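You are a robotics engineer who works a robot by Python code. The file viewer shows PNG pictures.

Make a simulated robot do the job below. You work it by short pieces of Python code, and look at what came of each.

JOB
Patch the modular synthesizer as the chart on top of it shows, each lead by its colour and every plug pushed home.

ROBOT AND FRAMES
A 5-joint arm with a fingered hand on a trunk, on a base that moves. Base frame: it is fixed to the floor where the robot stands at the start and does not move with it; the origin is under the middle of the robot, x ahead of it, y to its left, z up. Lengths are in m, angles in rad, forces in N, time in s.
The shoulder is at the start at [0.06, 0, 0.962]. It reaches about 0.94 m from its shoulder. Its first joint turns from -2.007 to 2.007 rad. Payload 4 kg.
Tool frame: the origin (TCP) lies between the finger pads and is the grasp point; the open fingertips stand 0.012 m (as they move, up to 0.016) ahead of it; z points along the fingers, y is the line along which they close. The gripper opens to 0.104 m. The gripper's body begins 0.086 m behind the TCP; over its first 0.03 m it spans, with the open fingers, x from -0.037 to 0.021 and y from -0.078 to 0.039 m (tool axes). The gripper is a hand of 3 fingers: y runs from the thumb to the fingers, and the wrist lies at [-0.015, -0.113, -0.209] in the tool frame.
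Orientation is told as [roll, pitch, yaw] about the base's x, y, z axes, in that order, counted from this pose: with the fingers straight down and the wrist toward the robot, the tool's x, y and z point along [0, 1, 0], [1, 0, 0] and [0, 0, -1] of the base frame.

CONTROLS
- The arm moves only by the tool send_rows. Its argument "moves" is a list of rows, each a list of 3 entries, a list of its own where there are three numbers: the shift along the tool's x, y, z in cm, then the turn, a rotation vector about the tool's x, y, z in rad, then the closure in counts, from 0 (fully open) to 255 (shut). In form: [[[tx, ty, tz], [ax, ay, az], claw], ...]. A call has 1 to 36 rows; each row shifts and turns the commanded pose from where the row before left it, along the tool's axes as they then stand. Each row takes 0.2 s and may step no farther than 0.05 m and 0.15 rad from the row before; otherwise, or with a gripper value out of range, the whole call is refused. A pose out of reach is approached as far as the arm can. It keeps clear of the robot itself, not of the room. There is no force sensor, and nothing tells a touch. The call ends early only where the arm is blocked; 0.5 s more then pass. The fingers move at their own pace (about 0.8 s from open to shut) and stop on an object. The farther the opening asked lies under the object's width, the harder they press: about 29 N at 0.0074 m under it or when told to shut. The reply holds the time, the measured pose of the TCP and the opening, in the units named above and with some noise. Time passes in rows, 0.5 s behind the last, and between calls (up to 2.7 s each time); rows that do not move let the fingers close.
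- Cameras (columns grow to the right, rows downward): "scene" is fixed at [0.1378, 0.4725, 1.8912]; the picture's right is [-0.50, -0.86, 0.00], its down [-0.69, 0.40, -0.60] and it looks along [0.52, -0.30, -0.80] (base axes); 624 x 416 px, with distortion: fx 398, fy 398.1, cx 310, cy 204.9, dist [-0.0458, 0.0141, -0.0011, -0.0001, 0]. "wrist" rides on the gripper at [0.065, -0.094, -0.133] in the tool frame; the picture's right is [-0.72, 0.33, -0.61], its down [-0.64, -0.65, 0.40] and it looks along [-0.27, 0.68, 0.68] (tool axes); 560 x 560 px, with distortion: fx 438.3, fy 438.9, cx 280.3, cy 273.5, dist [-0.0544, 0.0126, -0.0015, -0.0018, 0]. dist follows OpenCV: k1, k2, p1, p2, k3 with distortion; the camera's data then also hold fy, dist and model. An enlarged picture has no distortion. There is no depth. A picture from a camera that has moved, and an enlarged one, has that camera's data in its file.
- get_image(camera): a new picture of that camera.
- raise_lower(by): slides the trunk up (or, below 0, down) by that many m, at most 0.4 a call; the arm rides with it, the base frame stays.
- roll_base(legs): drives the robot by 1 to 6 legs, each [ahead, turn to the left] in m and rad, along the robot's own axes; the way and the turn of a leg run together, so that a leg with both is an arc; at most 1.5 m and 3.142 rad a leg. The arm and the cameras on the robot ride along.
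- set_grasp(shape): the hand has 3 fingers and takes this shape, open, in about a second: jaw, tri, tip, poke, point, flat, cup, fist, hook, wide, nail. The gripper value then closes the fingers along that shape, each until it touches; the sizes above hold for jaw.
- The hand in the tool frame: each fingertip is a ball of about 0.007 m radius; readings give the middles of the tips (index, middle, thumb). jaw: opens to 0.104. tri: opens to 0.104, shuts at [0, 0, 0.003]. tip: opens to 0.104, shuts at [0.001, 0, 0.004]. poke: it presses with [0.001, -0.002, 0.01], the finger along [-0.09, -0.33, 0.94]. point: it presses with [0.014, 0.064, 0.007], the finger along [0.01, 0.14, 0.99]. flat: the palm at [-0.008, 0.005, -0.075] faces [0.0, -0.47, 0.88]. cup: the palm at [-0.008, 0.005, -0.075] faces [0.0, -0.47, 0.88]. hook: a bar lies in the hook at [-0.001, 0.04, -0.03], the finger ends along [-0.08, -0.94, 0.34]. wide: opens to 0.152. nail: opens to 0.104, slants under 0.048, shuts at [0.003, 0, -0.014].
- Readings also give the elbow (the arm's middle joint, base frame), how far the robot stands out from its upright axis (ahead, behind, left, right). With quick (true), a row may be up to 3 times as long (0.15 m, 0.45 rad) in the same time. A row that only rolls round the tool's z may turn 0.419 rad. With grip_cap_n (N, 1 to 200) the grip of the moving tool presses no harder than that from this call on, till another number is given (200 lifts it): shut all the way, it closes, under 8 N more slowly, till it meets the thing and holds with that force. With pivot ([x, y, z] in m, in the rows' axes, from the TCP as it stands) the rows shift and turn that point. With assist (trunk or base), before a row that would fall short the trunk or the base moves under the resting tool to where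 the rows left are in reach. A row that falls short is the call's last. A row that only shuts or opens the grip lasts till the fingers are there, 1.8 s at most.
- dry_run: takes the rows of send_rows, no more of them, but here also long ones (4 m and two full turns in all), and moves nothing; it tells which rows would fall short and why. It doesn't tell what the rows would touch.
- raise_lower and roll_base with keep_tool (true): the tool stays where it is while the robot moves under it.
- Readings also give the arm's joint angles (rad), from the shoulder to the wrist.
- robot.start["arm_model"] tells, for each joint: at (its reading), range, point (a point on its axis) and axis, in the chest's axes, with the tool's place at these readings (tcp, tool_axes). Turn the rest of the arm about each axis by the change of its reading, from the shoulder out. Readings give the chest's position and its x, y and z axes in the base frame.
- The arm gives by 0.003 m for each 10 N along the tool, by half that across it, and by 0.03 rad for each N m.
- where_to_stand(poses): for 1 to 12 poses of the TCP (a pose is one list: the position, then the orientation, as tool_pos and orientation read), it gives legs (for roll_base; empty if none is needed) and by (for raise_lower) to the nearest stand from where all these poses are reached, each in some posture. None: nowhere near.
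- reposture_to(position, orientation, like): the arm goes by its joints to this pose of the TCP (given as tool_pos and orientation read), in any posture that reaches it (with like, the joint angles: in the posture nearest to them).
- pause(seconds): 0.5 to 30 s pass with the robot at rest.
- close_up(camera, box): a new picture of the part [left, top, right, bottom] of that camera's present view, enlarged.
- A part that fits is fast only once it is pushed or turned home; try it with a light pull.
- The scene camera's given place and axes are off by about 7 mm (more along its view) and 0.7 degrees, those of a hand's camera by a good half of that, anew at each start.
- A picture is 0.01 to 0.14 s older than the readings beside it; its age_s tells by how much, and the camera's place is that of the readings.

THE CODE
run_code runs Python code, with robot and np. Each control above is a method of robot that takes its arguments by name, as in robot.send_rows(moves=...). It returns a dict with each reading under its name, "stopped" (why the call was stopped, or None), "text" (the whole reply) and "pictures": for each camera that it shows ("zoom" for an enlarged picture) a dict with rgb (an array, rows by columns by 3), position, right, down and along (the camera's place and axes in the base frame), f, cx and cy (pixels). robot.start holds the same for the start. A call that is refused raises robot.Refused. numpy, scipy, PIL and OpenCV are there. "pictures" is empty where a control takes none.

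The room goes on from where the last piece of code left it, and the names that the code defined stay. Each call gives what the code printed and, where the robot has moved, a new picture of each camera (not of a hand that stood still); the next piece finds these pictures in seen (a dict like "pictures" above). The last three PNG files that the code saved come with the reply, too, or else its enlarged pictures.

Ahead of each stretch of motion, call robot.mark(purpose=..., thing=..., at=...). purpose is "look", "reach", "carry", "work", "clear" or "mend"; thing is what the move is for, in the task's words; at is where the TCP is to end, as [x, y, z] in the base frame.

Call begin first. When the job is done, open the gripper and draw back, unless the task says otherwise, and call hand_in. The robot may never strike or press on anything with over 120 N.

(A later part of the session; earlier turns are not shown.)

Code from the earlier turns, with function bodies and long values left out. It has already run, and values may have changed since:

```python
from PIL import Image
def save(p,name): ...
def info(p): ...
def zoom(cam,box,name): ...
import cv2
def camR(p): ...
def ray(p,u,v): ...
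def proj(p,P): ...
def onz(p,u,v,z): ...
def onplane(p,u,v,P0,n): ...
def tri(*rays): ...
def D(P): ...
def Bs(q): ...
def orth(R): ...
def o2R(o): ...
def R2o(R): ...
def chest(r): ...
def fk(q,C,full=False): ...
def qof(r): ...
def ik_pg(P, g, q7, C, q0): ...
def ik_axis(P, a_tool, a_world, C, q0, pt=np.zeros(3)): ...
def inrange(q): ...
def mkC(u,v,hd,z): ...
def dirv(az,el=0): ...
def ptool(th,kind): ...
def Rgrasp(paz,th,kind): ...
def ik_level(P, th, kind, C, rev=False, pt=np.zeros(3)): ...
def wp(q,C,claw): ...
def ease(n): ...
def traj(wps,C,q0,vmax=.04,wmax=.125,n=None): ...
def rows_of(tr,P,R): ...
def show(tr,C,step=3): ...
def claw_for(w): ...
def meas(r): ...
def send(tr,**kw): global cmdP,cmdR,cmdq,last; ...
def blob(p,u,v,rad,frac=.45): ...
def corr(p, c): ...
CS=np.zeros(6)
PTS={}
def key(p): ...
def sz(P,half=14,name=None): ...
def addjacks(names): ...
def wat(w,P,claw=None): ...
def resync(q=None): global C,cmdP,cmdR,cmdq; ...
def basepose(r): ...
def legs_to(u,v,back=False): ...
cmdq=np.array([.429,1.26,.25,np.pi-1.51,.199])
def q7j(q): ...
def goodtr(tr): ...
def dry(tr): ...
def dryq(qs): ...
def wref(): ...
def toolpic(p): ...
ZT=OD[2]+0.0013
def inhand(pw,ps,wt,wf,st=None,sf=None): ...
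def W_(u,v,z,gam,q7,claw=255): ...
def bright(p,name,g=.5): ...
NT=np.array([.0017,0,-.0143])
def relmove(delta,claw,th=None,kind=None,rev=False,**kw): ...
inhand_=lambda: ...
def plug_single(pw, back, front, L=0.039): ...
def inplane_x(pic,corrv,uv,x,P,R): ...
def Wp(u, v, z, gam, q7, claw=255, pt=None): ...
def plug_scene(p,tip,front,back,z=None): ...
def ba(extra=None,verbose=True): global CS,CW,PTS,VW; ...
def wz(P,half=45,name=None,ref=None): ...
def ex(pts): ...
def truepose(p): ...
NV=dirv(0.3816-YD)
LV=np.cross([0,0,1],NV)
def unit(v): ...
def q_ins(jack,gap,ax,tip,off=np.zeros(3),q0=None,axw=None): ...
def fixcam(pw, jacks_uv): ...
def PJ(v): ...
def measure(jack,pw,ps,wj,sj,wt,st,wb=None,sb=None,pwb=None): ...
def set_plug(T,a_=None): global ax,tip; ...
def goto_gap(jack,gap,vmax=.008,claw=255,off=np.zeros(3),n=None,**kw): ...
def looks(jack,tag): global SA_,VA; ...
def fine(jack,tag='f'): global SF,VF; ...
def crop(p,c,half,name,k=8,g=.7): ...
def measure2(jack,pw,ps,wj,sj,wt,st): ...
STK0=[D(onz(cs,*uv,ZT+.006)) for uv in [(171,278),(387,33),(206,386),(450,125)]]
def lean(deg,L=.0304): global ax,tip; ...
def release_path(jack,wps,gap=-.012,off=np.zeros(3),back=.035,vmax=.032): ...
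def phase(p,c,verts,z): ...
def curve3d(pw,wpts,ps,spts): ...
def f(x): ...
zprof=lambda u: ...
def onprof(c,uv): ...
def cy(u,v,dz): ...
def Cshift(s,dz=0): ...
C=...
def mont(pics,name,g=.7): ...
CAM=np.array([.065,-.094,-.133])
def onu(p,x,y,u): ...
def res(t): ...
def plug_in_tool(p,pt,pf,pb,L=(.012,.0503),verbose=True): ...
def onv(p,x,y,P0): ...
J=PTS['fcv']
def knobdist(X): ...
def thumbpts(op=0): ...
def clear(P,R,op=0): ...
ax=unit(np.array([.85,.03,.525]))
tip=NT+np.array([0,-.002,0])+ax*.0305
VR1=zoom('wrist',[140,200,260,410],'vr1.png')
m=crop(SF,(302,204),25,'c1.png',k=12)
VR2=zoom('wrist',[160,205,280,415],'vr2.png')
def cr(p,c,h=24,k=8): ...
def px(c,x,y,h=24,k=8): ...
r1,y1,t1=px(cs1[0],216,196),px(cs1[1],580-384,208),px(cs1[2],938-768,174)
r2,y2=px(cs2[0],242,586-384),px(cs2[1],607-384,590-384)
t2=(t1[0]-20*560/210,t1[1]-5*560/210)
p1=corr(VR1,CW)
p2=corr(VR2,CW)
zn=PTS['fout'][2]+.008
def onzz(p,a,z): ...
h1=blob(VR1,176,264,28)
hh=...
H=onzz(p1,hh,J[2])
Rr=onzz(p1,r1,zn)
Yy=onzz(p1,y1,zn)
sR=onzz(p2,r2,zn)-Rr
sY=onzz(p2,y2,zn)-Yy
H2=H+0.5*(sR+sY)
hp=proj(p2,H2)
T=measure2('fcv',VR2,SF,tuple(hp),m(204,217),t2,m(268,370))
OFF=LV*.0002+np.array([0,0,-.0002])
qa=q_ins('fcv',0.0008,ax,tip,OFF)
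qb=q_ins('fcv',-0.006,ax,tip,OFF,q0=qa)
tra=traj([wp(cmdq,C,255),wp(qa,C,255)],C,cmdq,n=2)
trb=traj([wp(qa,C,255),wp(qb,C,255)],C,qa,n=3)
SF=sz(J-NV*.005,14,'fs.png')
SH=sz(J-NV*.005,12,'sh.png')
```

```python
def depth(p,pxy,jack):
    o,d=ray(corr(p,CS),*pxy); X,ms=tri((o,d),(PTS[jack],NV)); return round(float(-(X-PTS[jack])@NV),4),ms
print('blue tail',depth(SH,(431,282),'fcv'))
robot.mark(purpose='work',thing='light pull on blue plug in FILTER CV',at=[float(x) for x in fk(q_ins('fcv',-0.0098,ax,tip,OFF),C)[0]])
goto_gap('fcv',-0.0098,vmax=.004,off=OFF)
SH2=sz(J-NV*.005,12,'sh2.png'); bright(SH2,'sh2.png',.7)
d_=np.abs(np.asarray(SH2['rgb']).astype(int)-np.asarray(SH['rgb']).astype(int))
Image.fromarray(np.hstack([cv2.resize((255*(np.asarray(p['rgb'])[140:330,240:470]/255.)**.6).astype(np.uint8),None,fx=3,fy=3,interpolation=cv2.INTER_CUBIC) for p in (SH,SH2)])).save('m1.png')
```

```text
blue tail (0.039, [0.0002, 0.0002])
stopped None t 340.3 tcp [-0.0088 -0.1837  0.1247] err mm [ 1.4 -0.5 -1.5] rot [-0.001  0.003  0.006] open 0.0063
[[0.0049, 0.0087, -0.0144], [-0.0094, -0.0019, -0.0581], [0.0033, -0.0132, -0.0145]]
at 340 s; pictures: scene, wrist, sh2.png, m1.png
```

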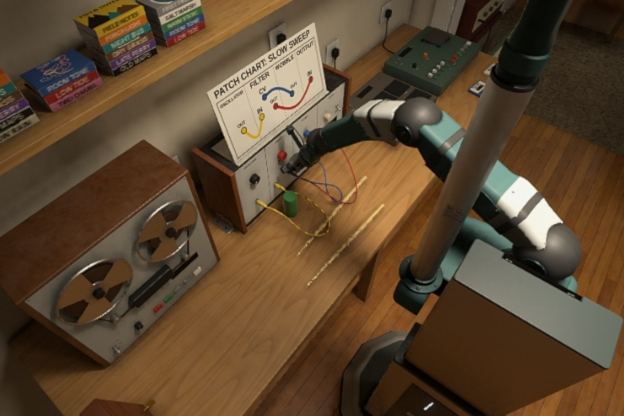

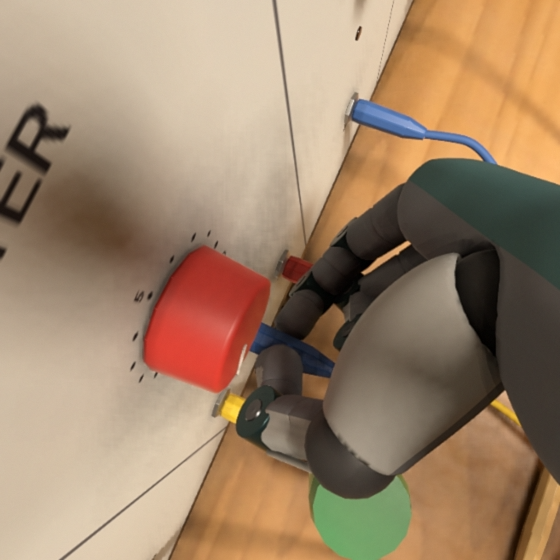

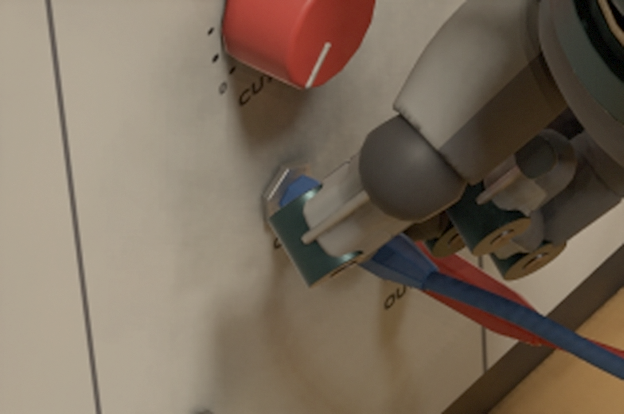

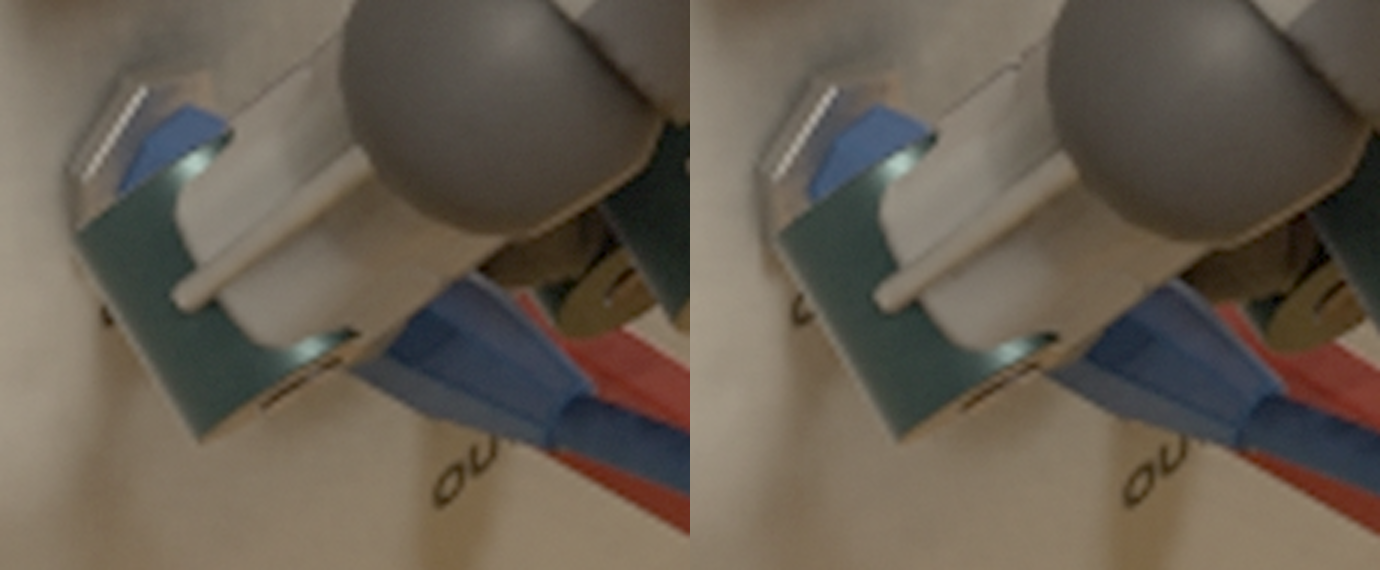

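```python
qr=q_ins('fcv',-0.0125,ax,tip,OFF); o=fk(qr,C); Pr,Rr_=o[0],o[1]
cl=claw_for(.022)
wr=wp(qr,C,cl)
w1=wat(wr,Pr-Rr_[:,2]*.022-NV*.016)
w2=Wp(-.12,-.235,.195,36,1.55,150)
w3=Wp(-.22,-.25,.25,42,1.4,0)
tr2=traj([wr,w1,w2,w3],C,qr,vmax=.032,wmax=.11)
tr1=[(Pr,Rr_,255,qr),(Pr,Rr_,cl,qr)]
print(len(tr2),goodtr(tr2)); dry(tr1+list(tr2))
for t in tr1+list(tr2):
    P,R=t[0],t[1]
    op=max(0,(255-t[2])/255*.052-.003)
    print('pinch',D(P+R@NT).round(3),'midk',D(P+R@np.array([-.015,.02,-.028])).round(3),'cam',D(P+R@CAM).round(3),int(t[2]),min(clear(P,R,op)))
```

```text
10 True
every row is in reach
pinch [-0.013 -0.191  0.137] midk [-0.033 -0.211  0.127] cam [-0.025 -0.195  0.3  ] 255 16.9
pinch [-0.013 -0.191  0.137] midk [-0.033 -0.211  0.127] cam [-0.025 -0.195  0.3  ] 201 17.7
pinch [-0.021 -0.195  0.141] midk [-0.041 -0.214  0.131] cam [-0.033 -0.199  0.304] 201 17.1
pinch [-0.038 -0.202  0.15 ] midk [-0.058 -0.221  0.14 ] cam [-0.05  -0.206  0.314] 201 24.2
pinch [-0.061 -0.213  0.163] midk [-0.081 -0.232  0.153] cam [-0.077 -0.214  0.326] 195 47.1
pinch [-0.088 -0.224  0.177] midk [-0.106 -0.244  0.167] cam [-0.113 -0.219  0.339] 178 76.5
pinch [-0.114 -0.233  0.192] midk [-0.132 -0.255  0.181] cam [-0.149 -0.222  0.352] 155 107.4
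pinch [-0.141 -0.24   0.207] midk [-0.158 -0.262  0.196] cam [-0.181 -0.223  0.365] 127 139.3
pinch [-0.168 -0.245  0.222] midk [-0.185 -0.268  0.212] cam [-0.213 -0.224  0.378] 90 172.6
pinch [-0.194 -0.248  0.236] midk [-0.21  -0.271  0.226] cam [-0.241 -0.223  0.391] 48 203.9
pinch [-0.212 -0.25   0.246] midk [-0.228 -0.273  0.236] cam [-0.26  -0.222  0.4  ] 15 224.9
pinch [-0.22 -0.25  0.25] midk [-0.236 -0.273  0.241] cam [-0.269 -0.221  0.404] 0 233.2
at 340 s; pictures: scene, wrist
```

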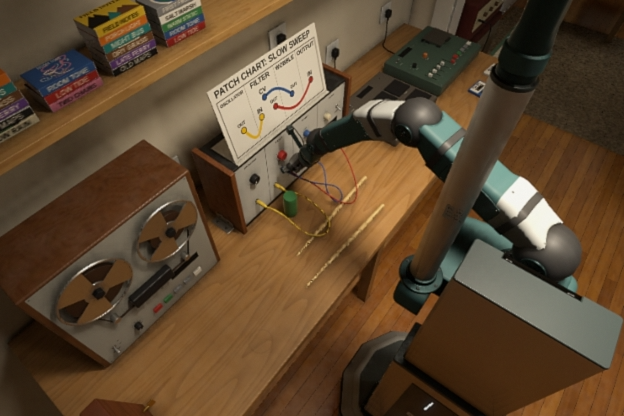

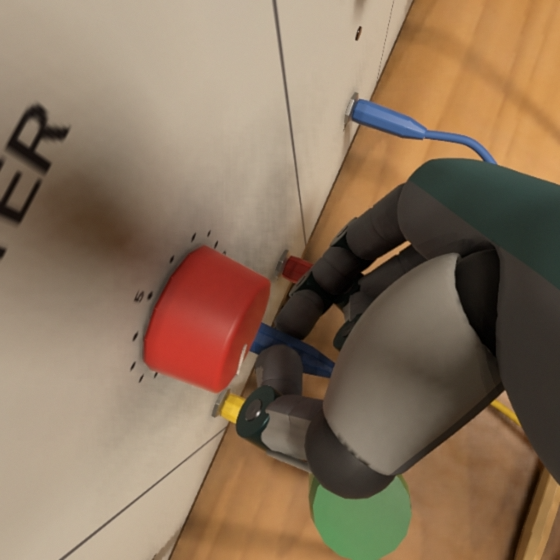

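```python
robot.mark(purpose='clear',thing='blue plug in FILTER CV',at=[float(x) for x in tr2[-1][0]])
send(tr1)
send(tr2)
SE=zoom('scene',[225,125,395,260],'se.png')
WE=robot.get_image(camera='wrist')['pictures']['wrist']
Image.fromarray(np.asarray(WE['rgb'])).resize((1120,1120),Image.BICUBIC).save('we.png')
```

```text
stopped None t 341.7 tcp [-0.0077 -0.1837  0.1251] err mm [-0.2 -0.6 -1.1] rot [-0.003  0.005  0.009] open 0.0221
stopped None t 344.2 tcp [-0.2138 -0.2429  0.2381] err mm [-1.2  0.7 -1.3] rot [-0.001  0.004  0.007] open 0.0988
at 344 s; pictures: scene, wrist, se.png, we.png
```

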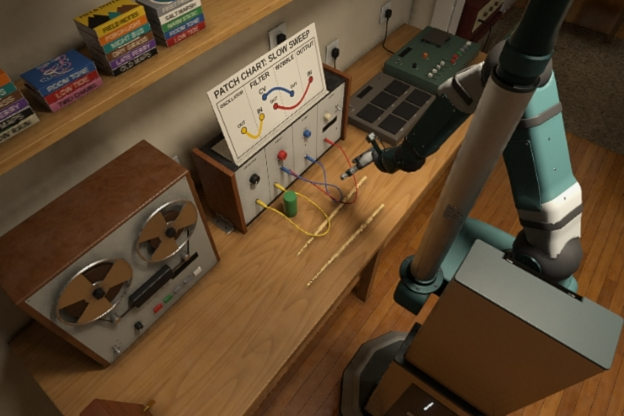

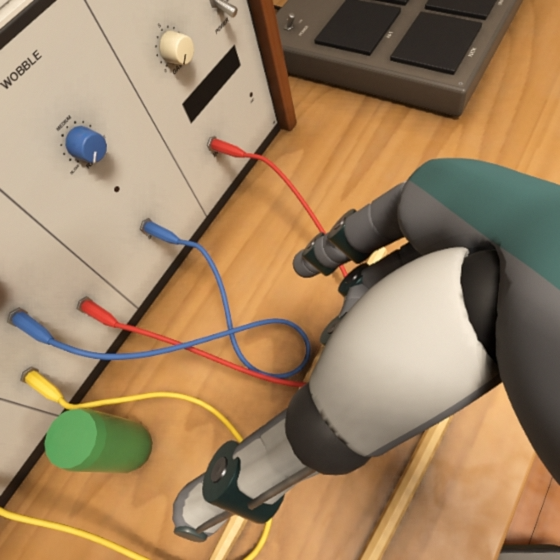

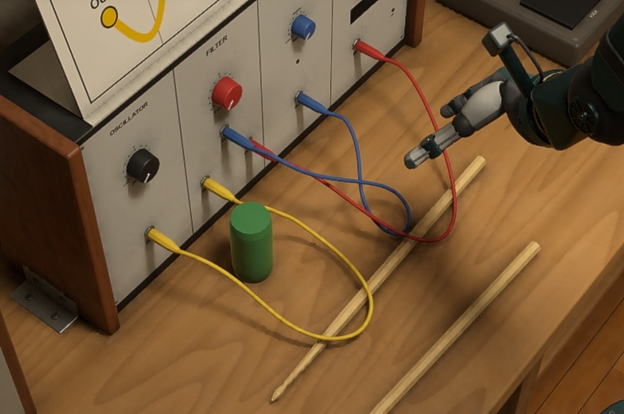

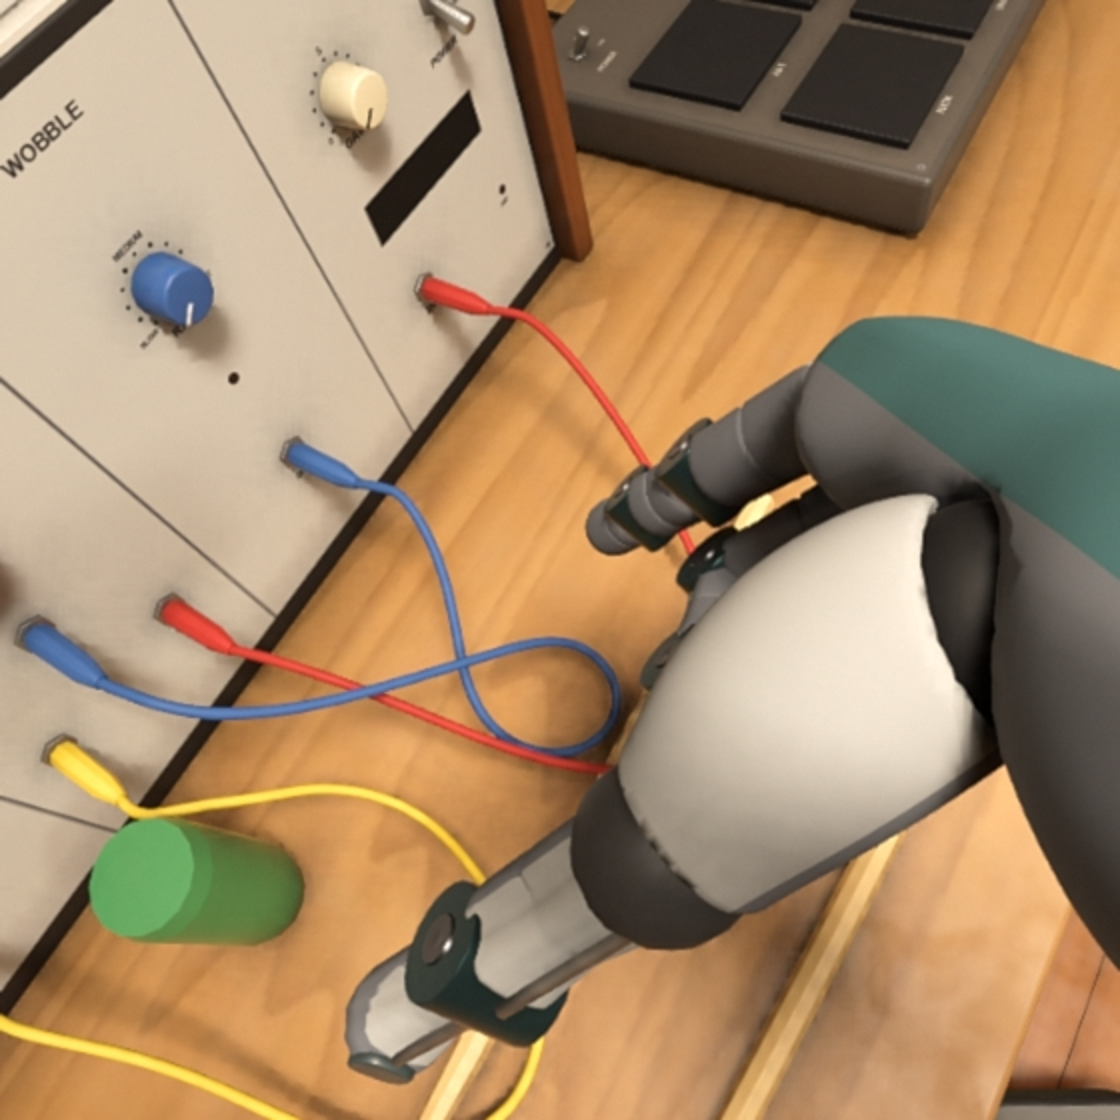

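```python
ims=[];PZ={}
for j in ['osc','fin','fcv','fout','wout','oin']:
    p=sz(PTS[j]-NV*.018,9); PZ[j]=p
    a=np.asarray(p['rgb']); ims.append((255*(a[80:330,170:470]/255.)**.7).astype(np.uint8))
    t=proj(corr(p,CS),PTS[j]-NV*.039); cv2.circle(ims[-1],(int(t[0])-170,int(t[1])-80),3,(0,255,0),1)
Image.fromarray(cv2.resize(np.vstack([np.hstack(ims[:3]),np.hstack(ims[3:])]),None,fx=1.5,fy=1.5,interpolation=cv2.INTER_CUBIC)).save('m1.png')
SC=zoom('scene',[195,15,355,175],'sc.png')
SG=zoom('scene',[265,160,405,295],'sg.png')
print(STK0)
```

```text
[array([-0.1772, -0.0258,  0.0073]), array([-0.1589, -0.4264,  0.0073]), array([-0.2778,  0.0417,  0.0073]), array([-0.2869, -0.3605,  0.0073])]
at 344 s; pictures: m1.png, sc.png, sg.png
```

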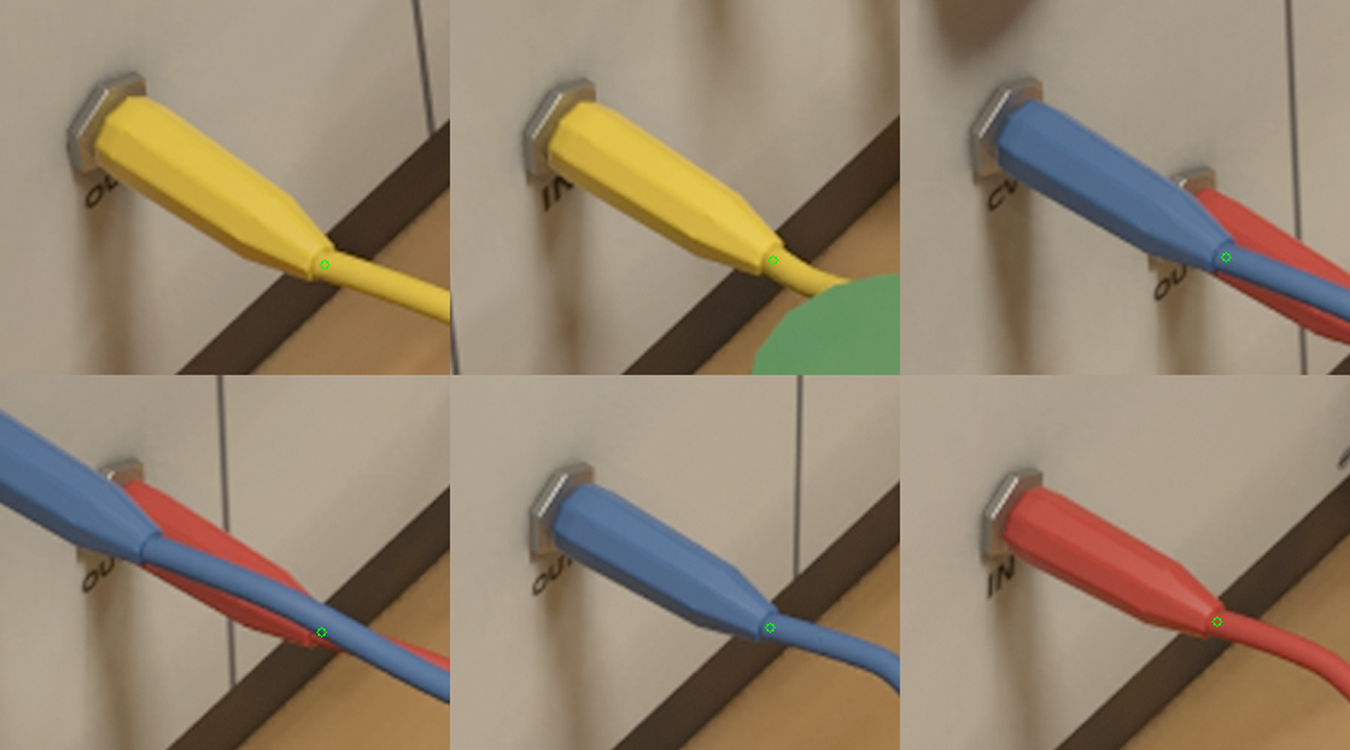

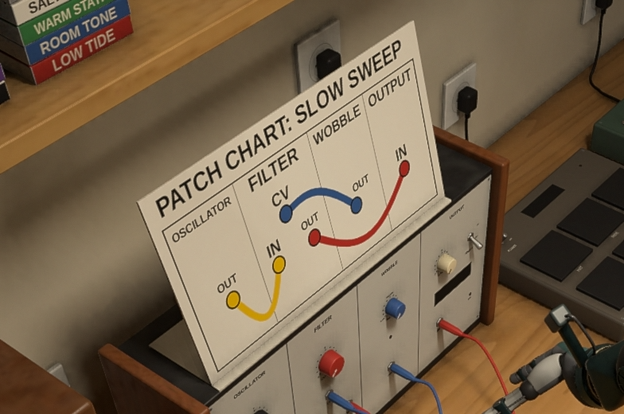

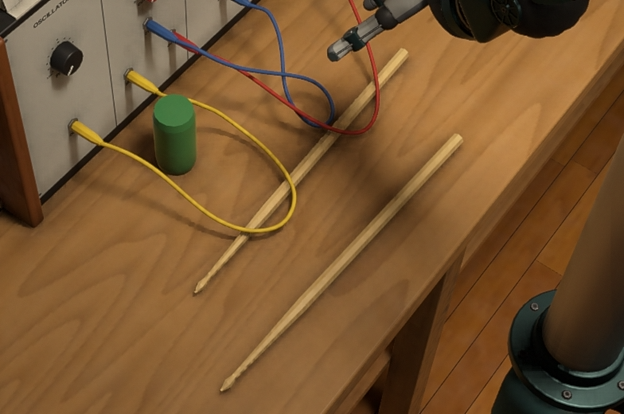

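```python
pg=corr(SG,CS)
cy=D(onz(pg,174,108,ZT+.095)); print('cylinder',cy,'from original mm',round(1000*np.hypot(cy[0]+.055,cy[1]+.176),1))
for p_,o_ in zip(((195,294),(404,52),(222,391),(459,138)),STK0):
    X=D(onz(pg,*p_,ZT+.006)); print(X,round(1000*np.linalg.norm((X-o_)[:2]),1))
a0=np.asarray(robot.start['pictures']['scene']['rgb']); a1=np.asarray(robot.get_image(camera='scene')['pictures']['scene']['rgb'])
Image.fromarray(cv2.resize(np.vstack([a0[:400,:520],a1[:400,:520]]),None,fx=2,fy=2,interpolation=cv2.INTER_CUBIC)).save('m1.png')
VZ=zoom('wrist',[0,280,130,410],'vz.png')
```

```text
cylinder [-0.0679 -0.1418  0.0963] from original mm 36.6
[-0.1941 -0.0233  0.0073] 17.1
[-0.1743 -0.4296  0.0073] 15.7
[-0.2836  0.0421  0.0073] 5.8
[-0.2942 -0.3625  0.0073] 7.6
at 344 s; pictures: m1.png, vz.png
```

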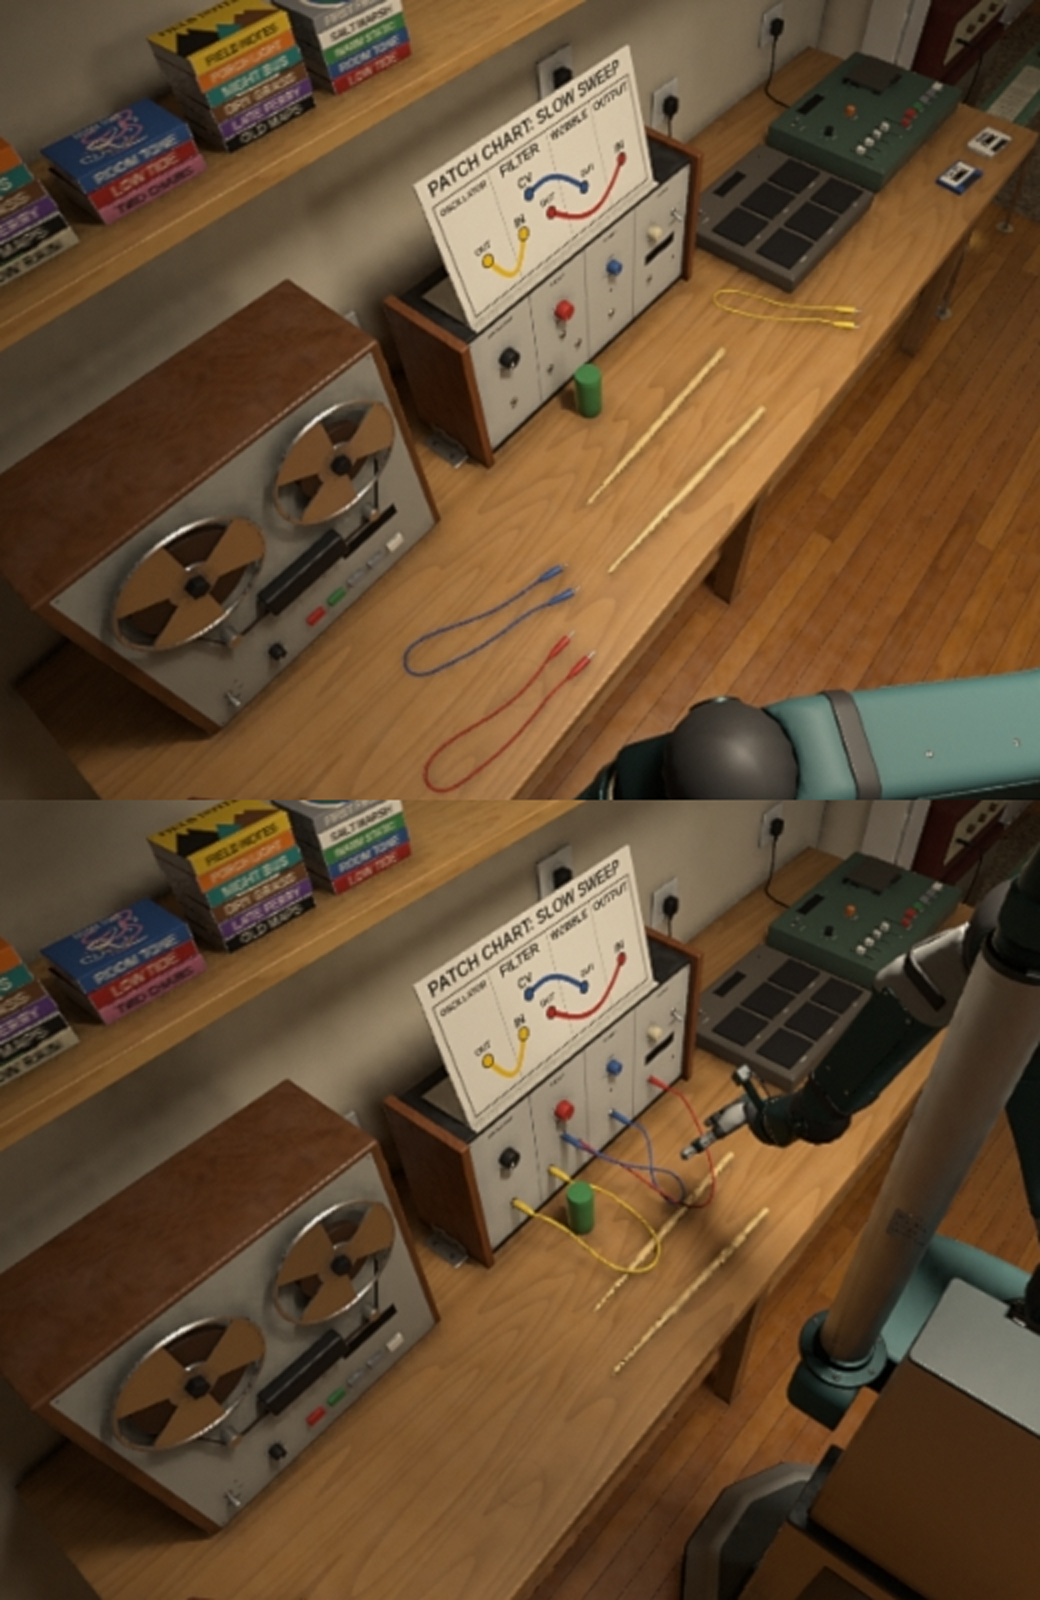

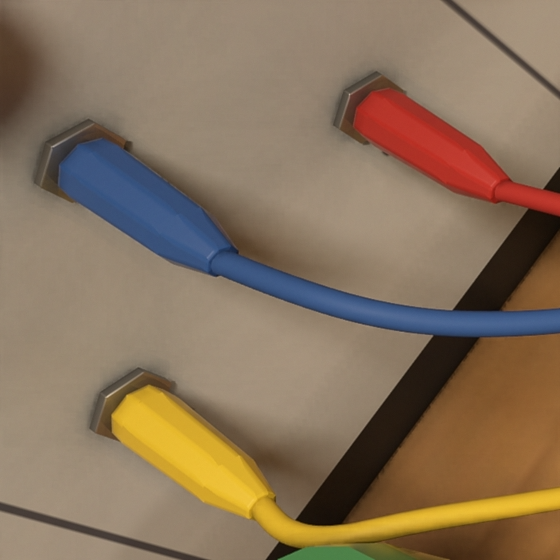

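Request:
hand_in()

```text
Handed in.
```

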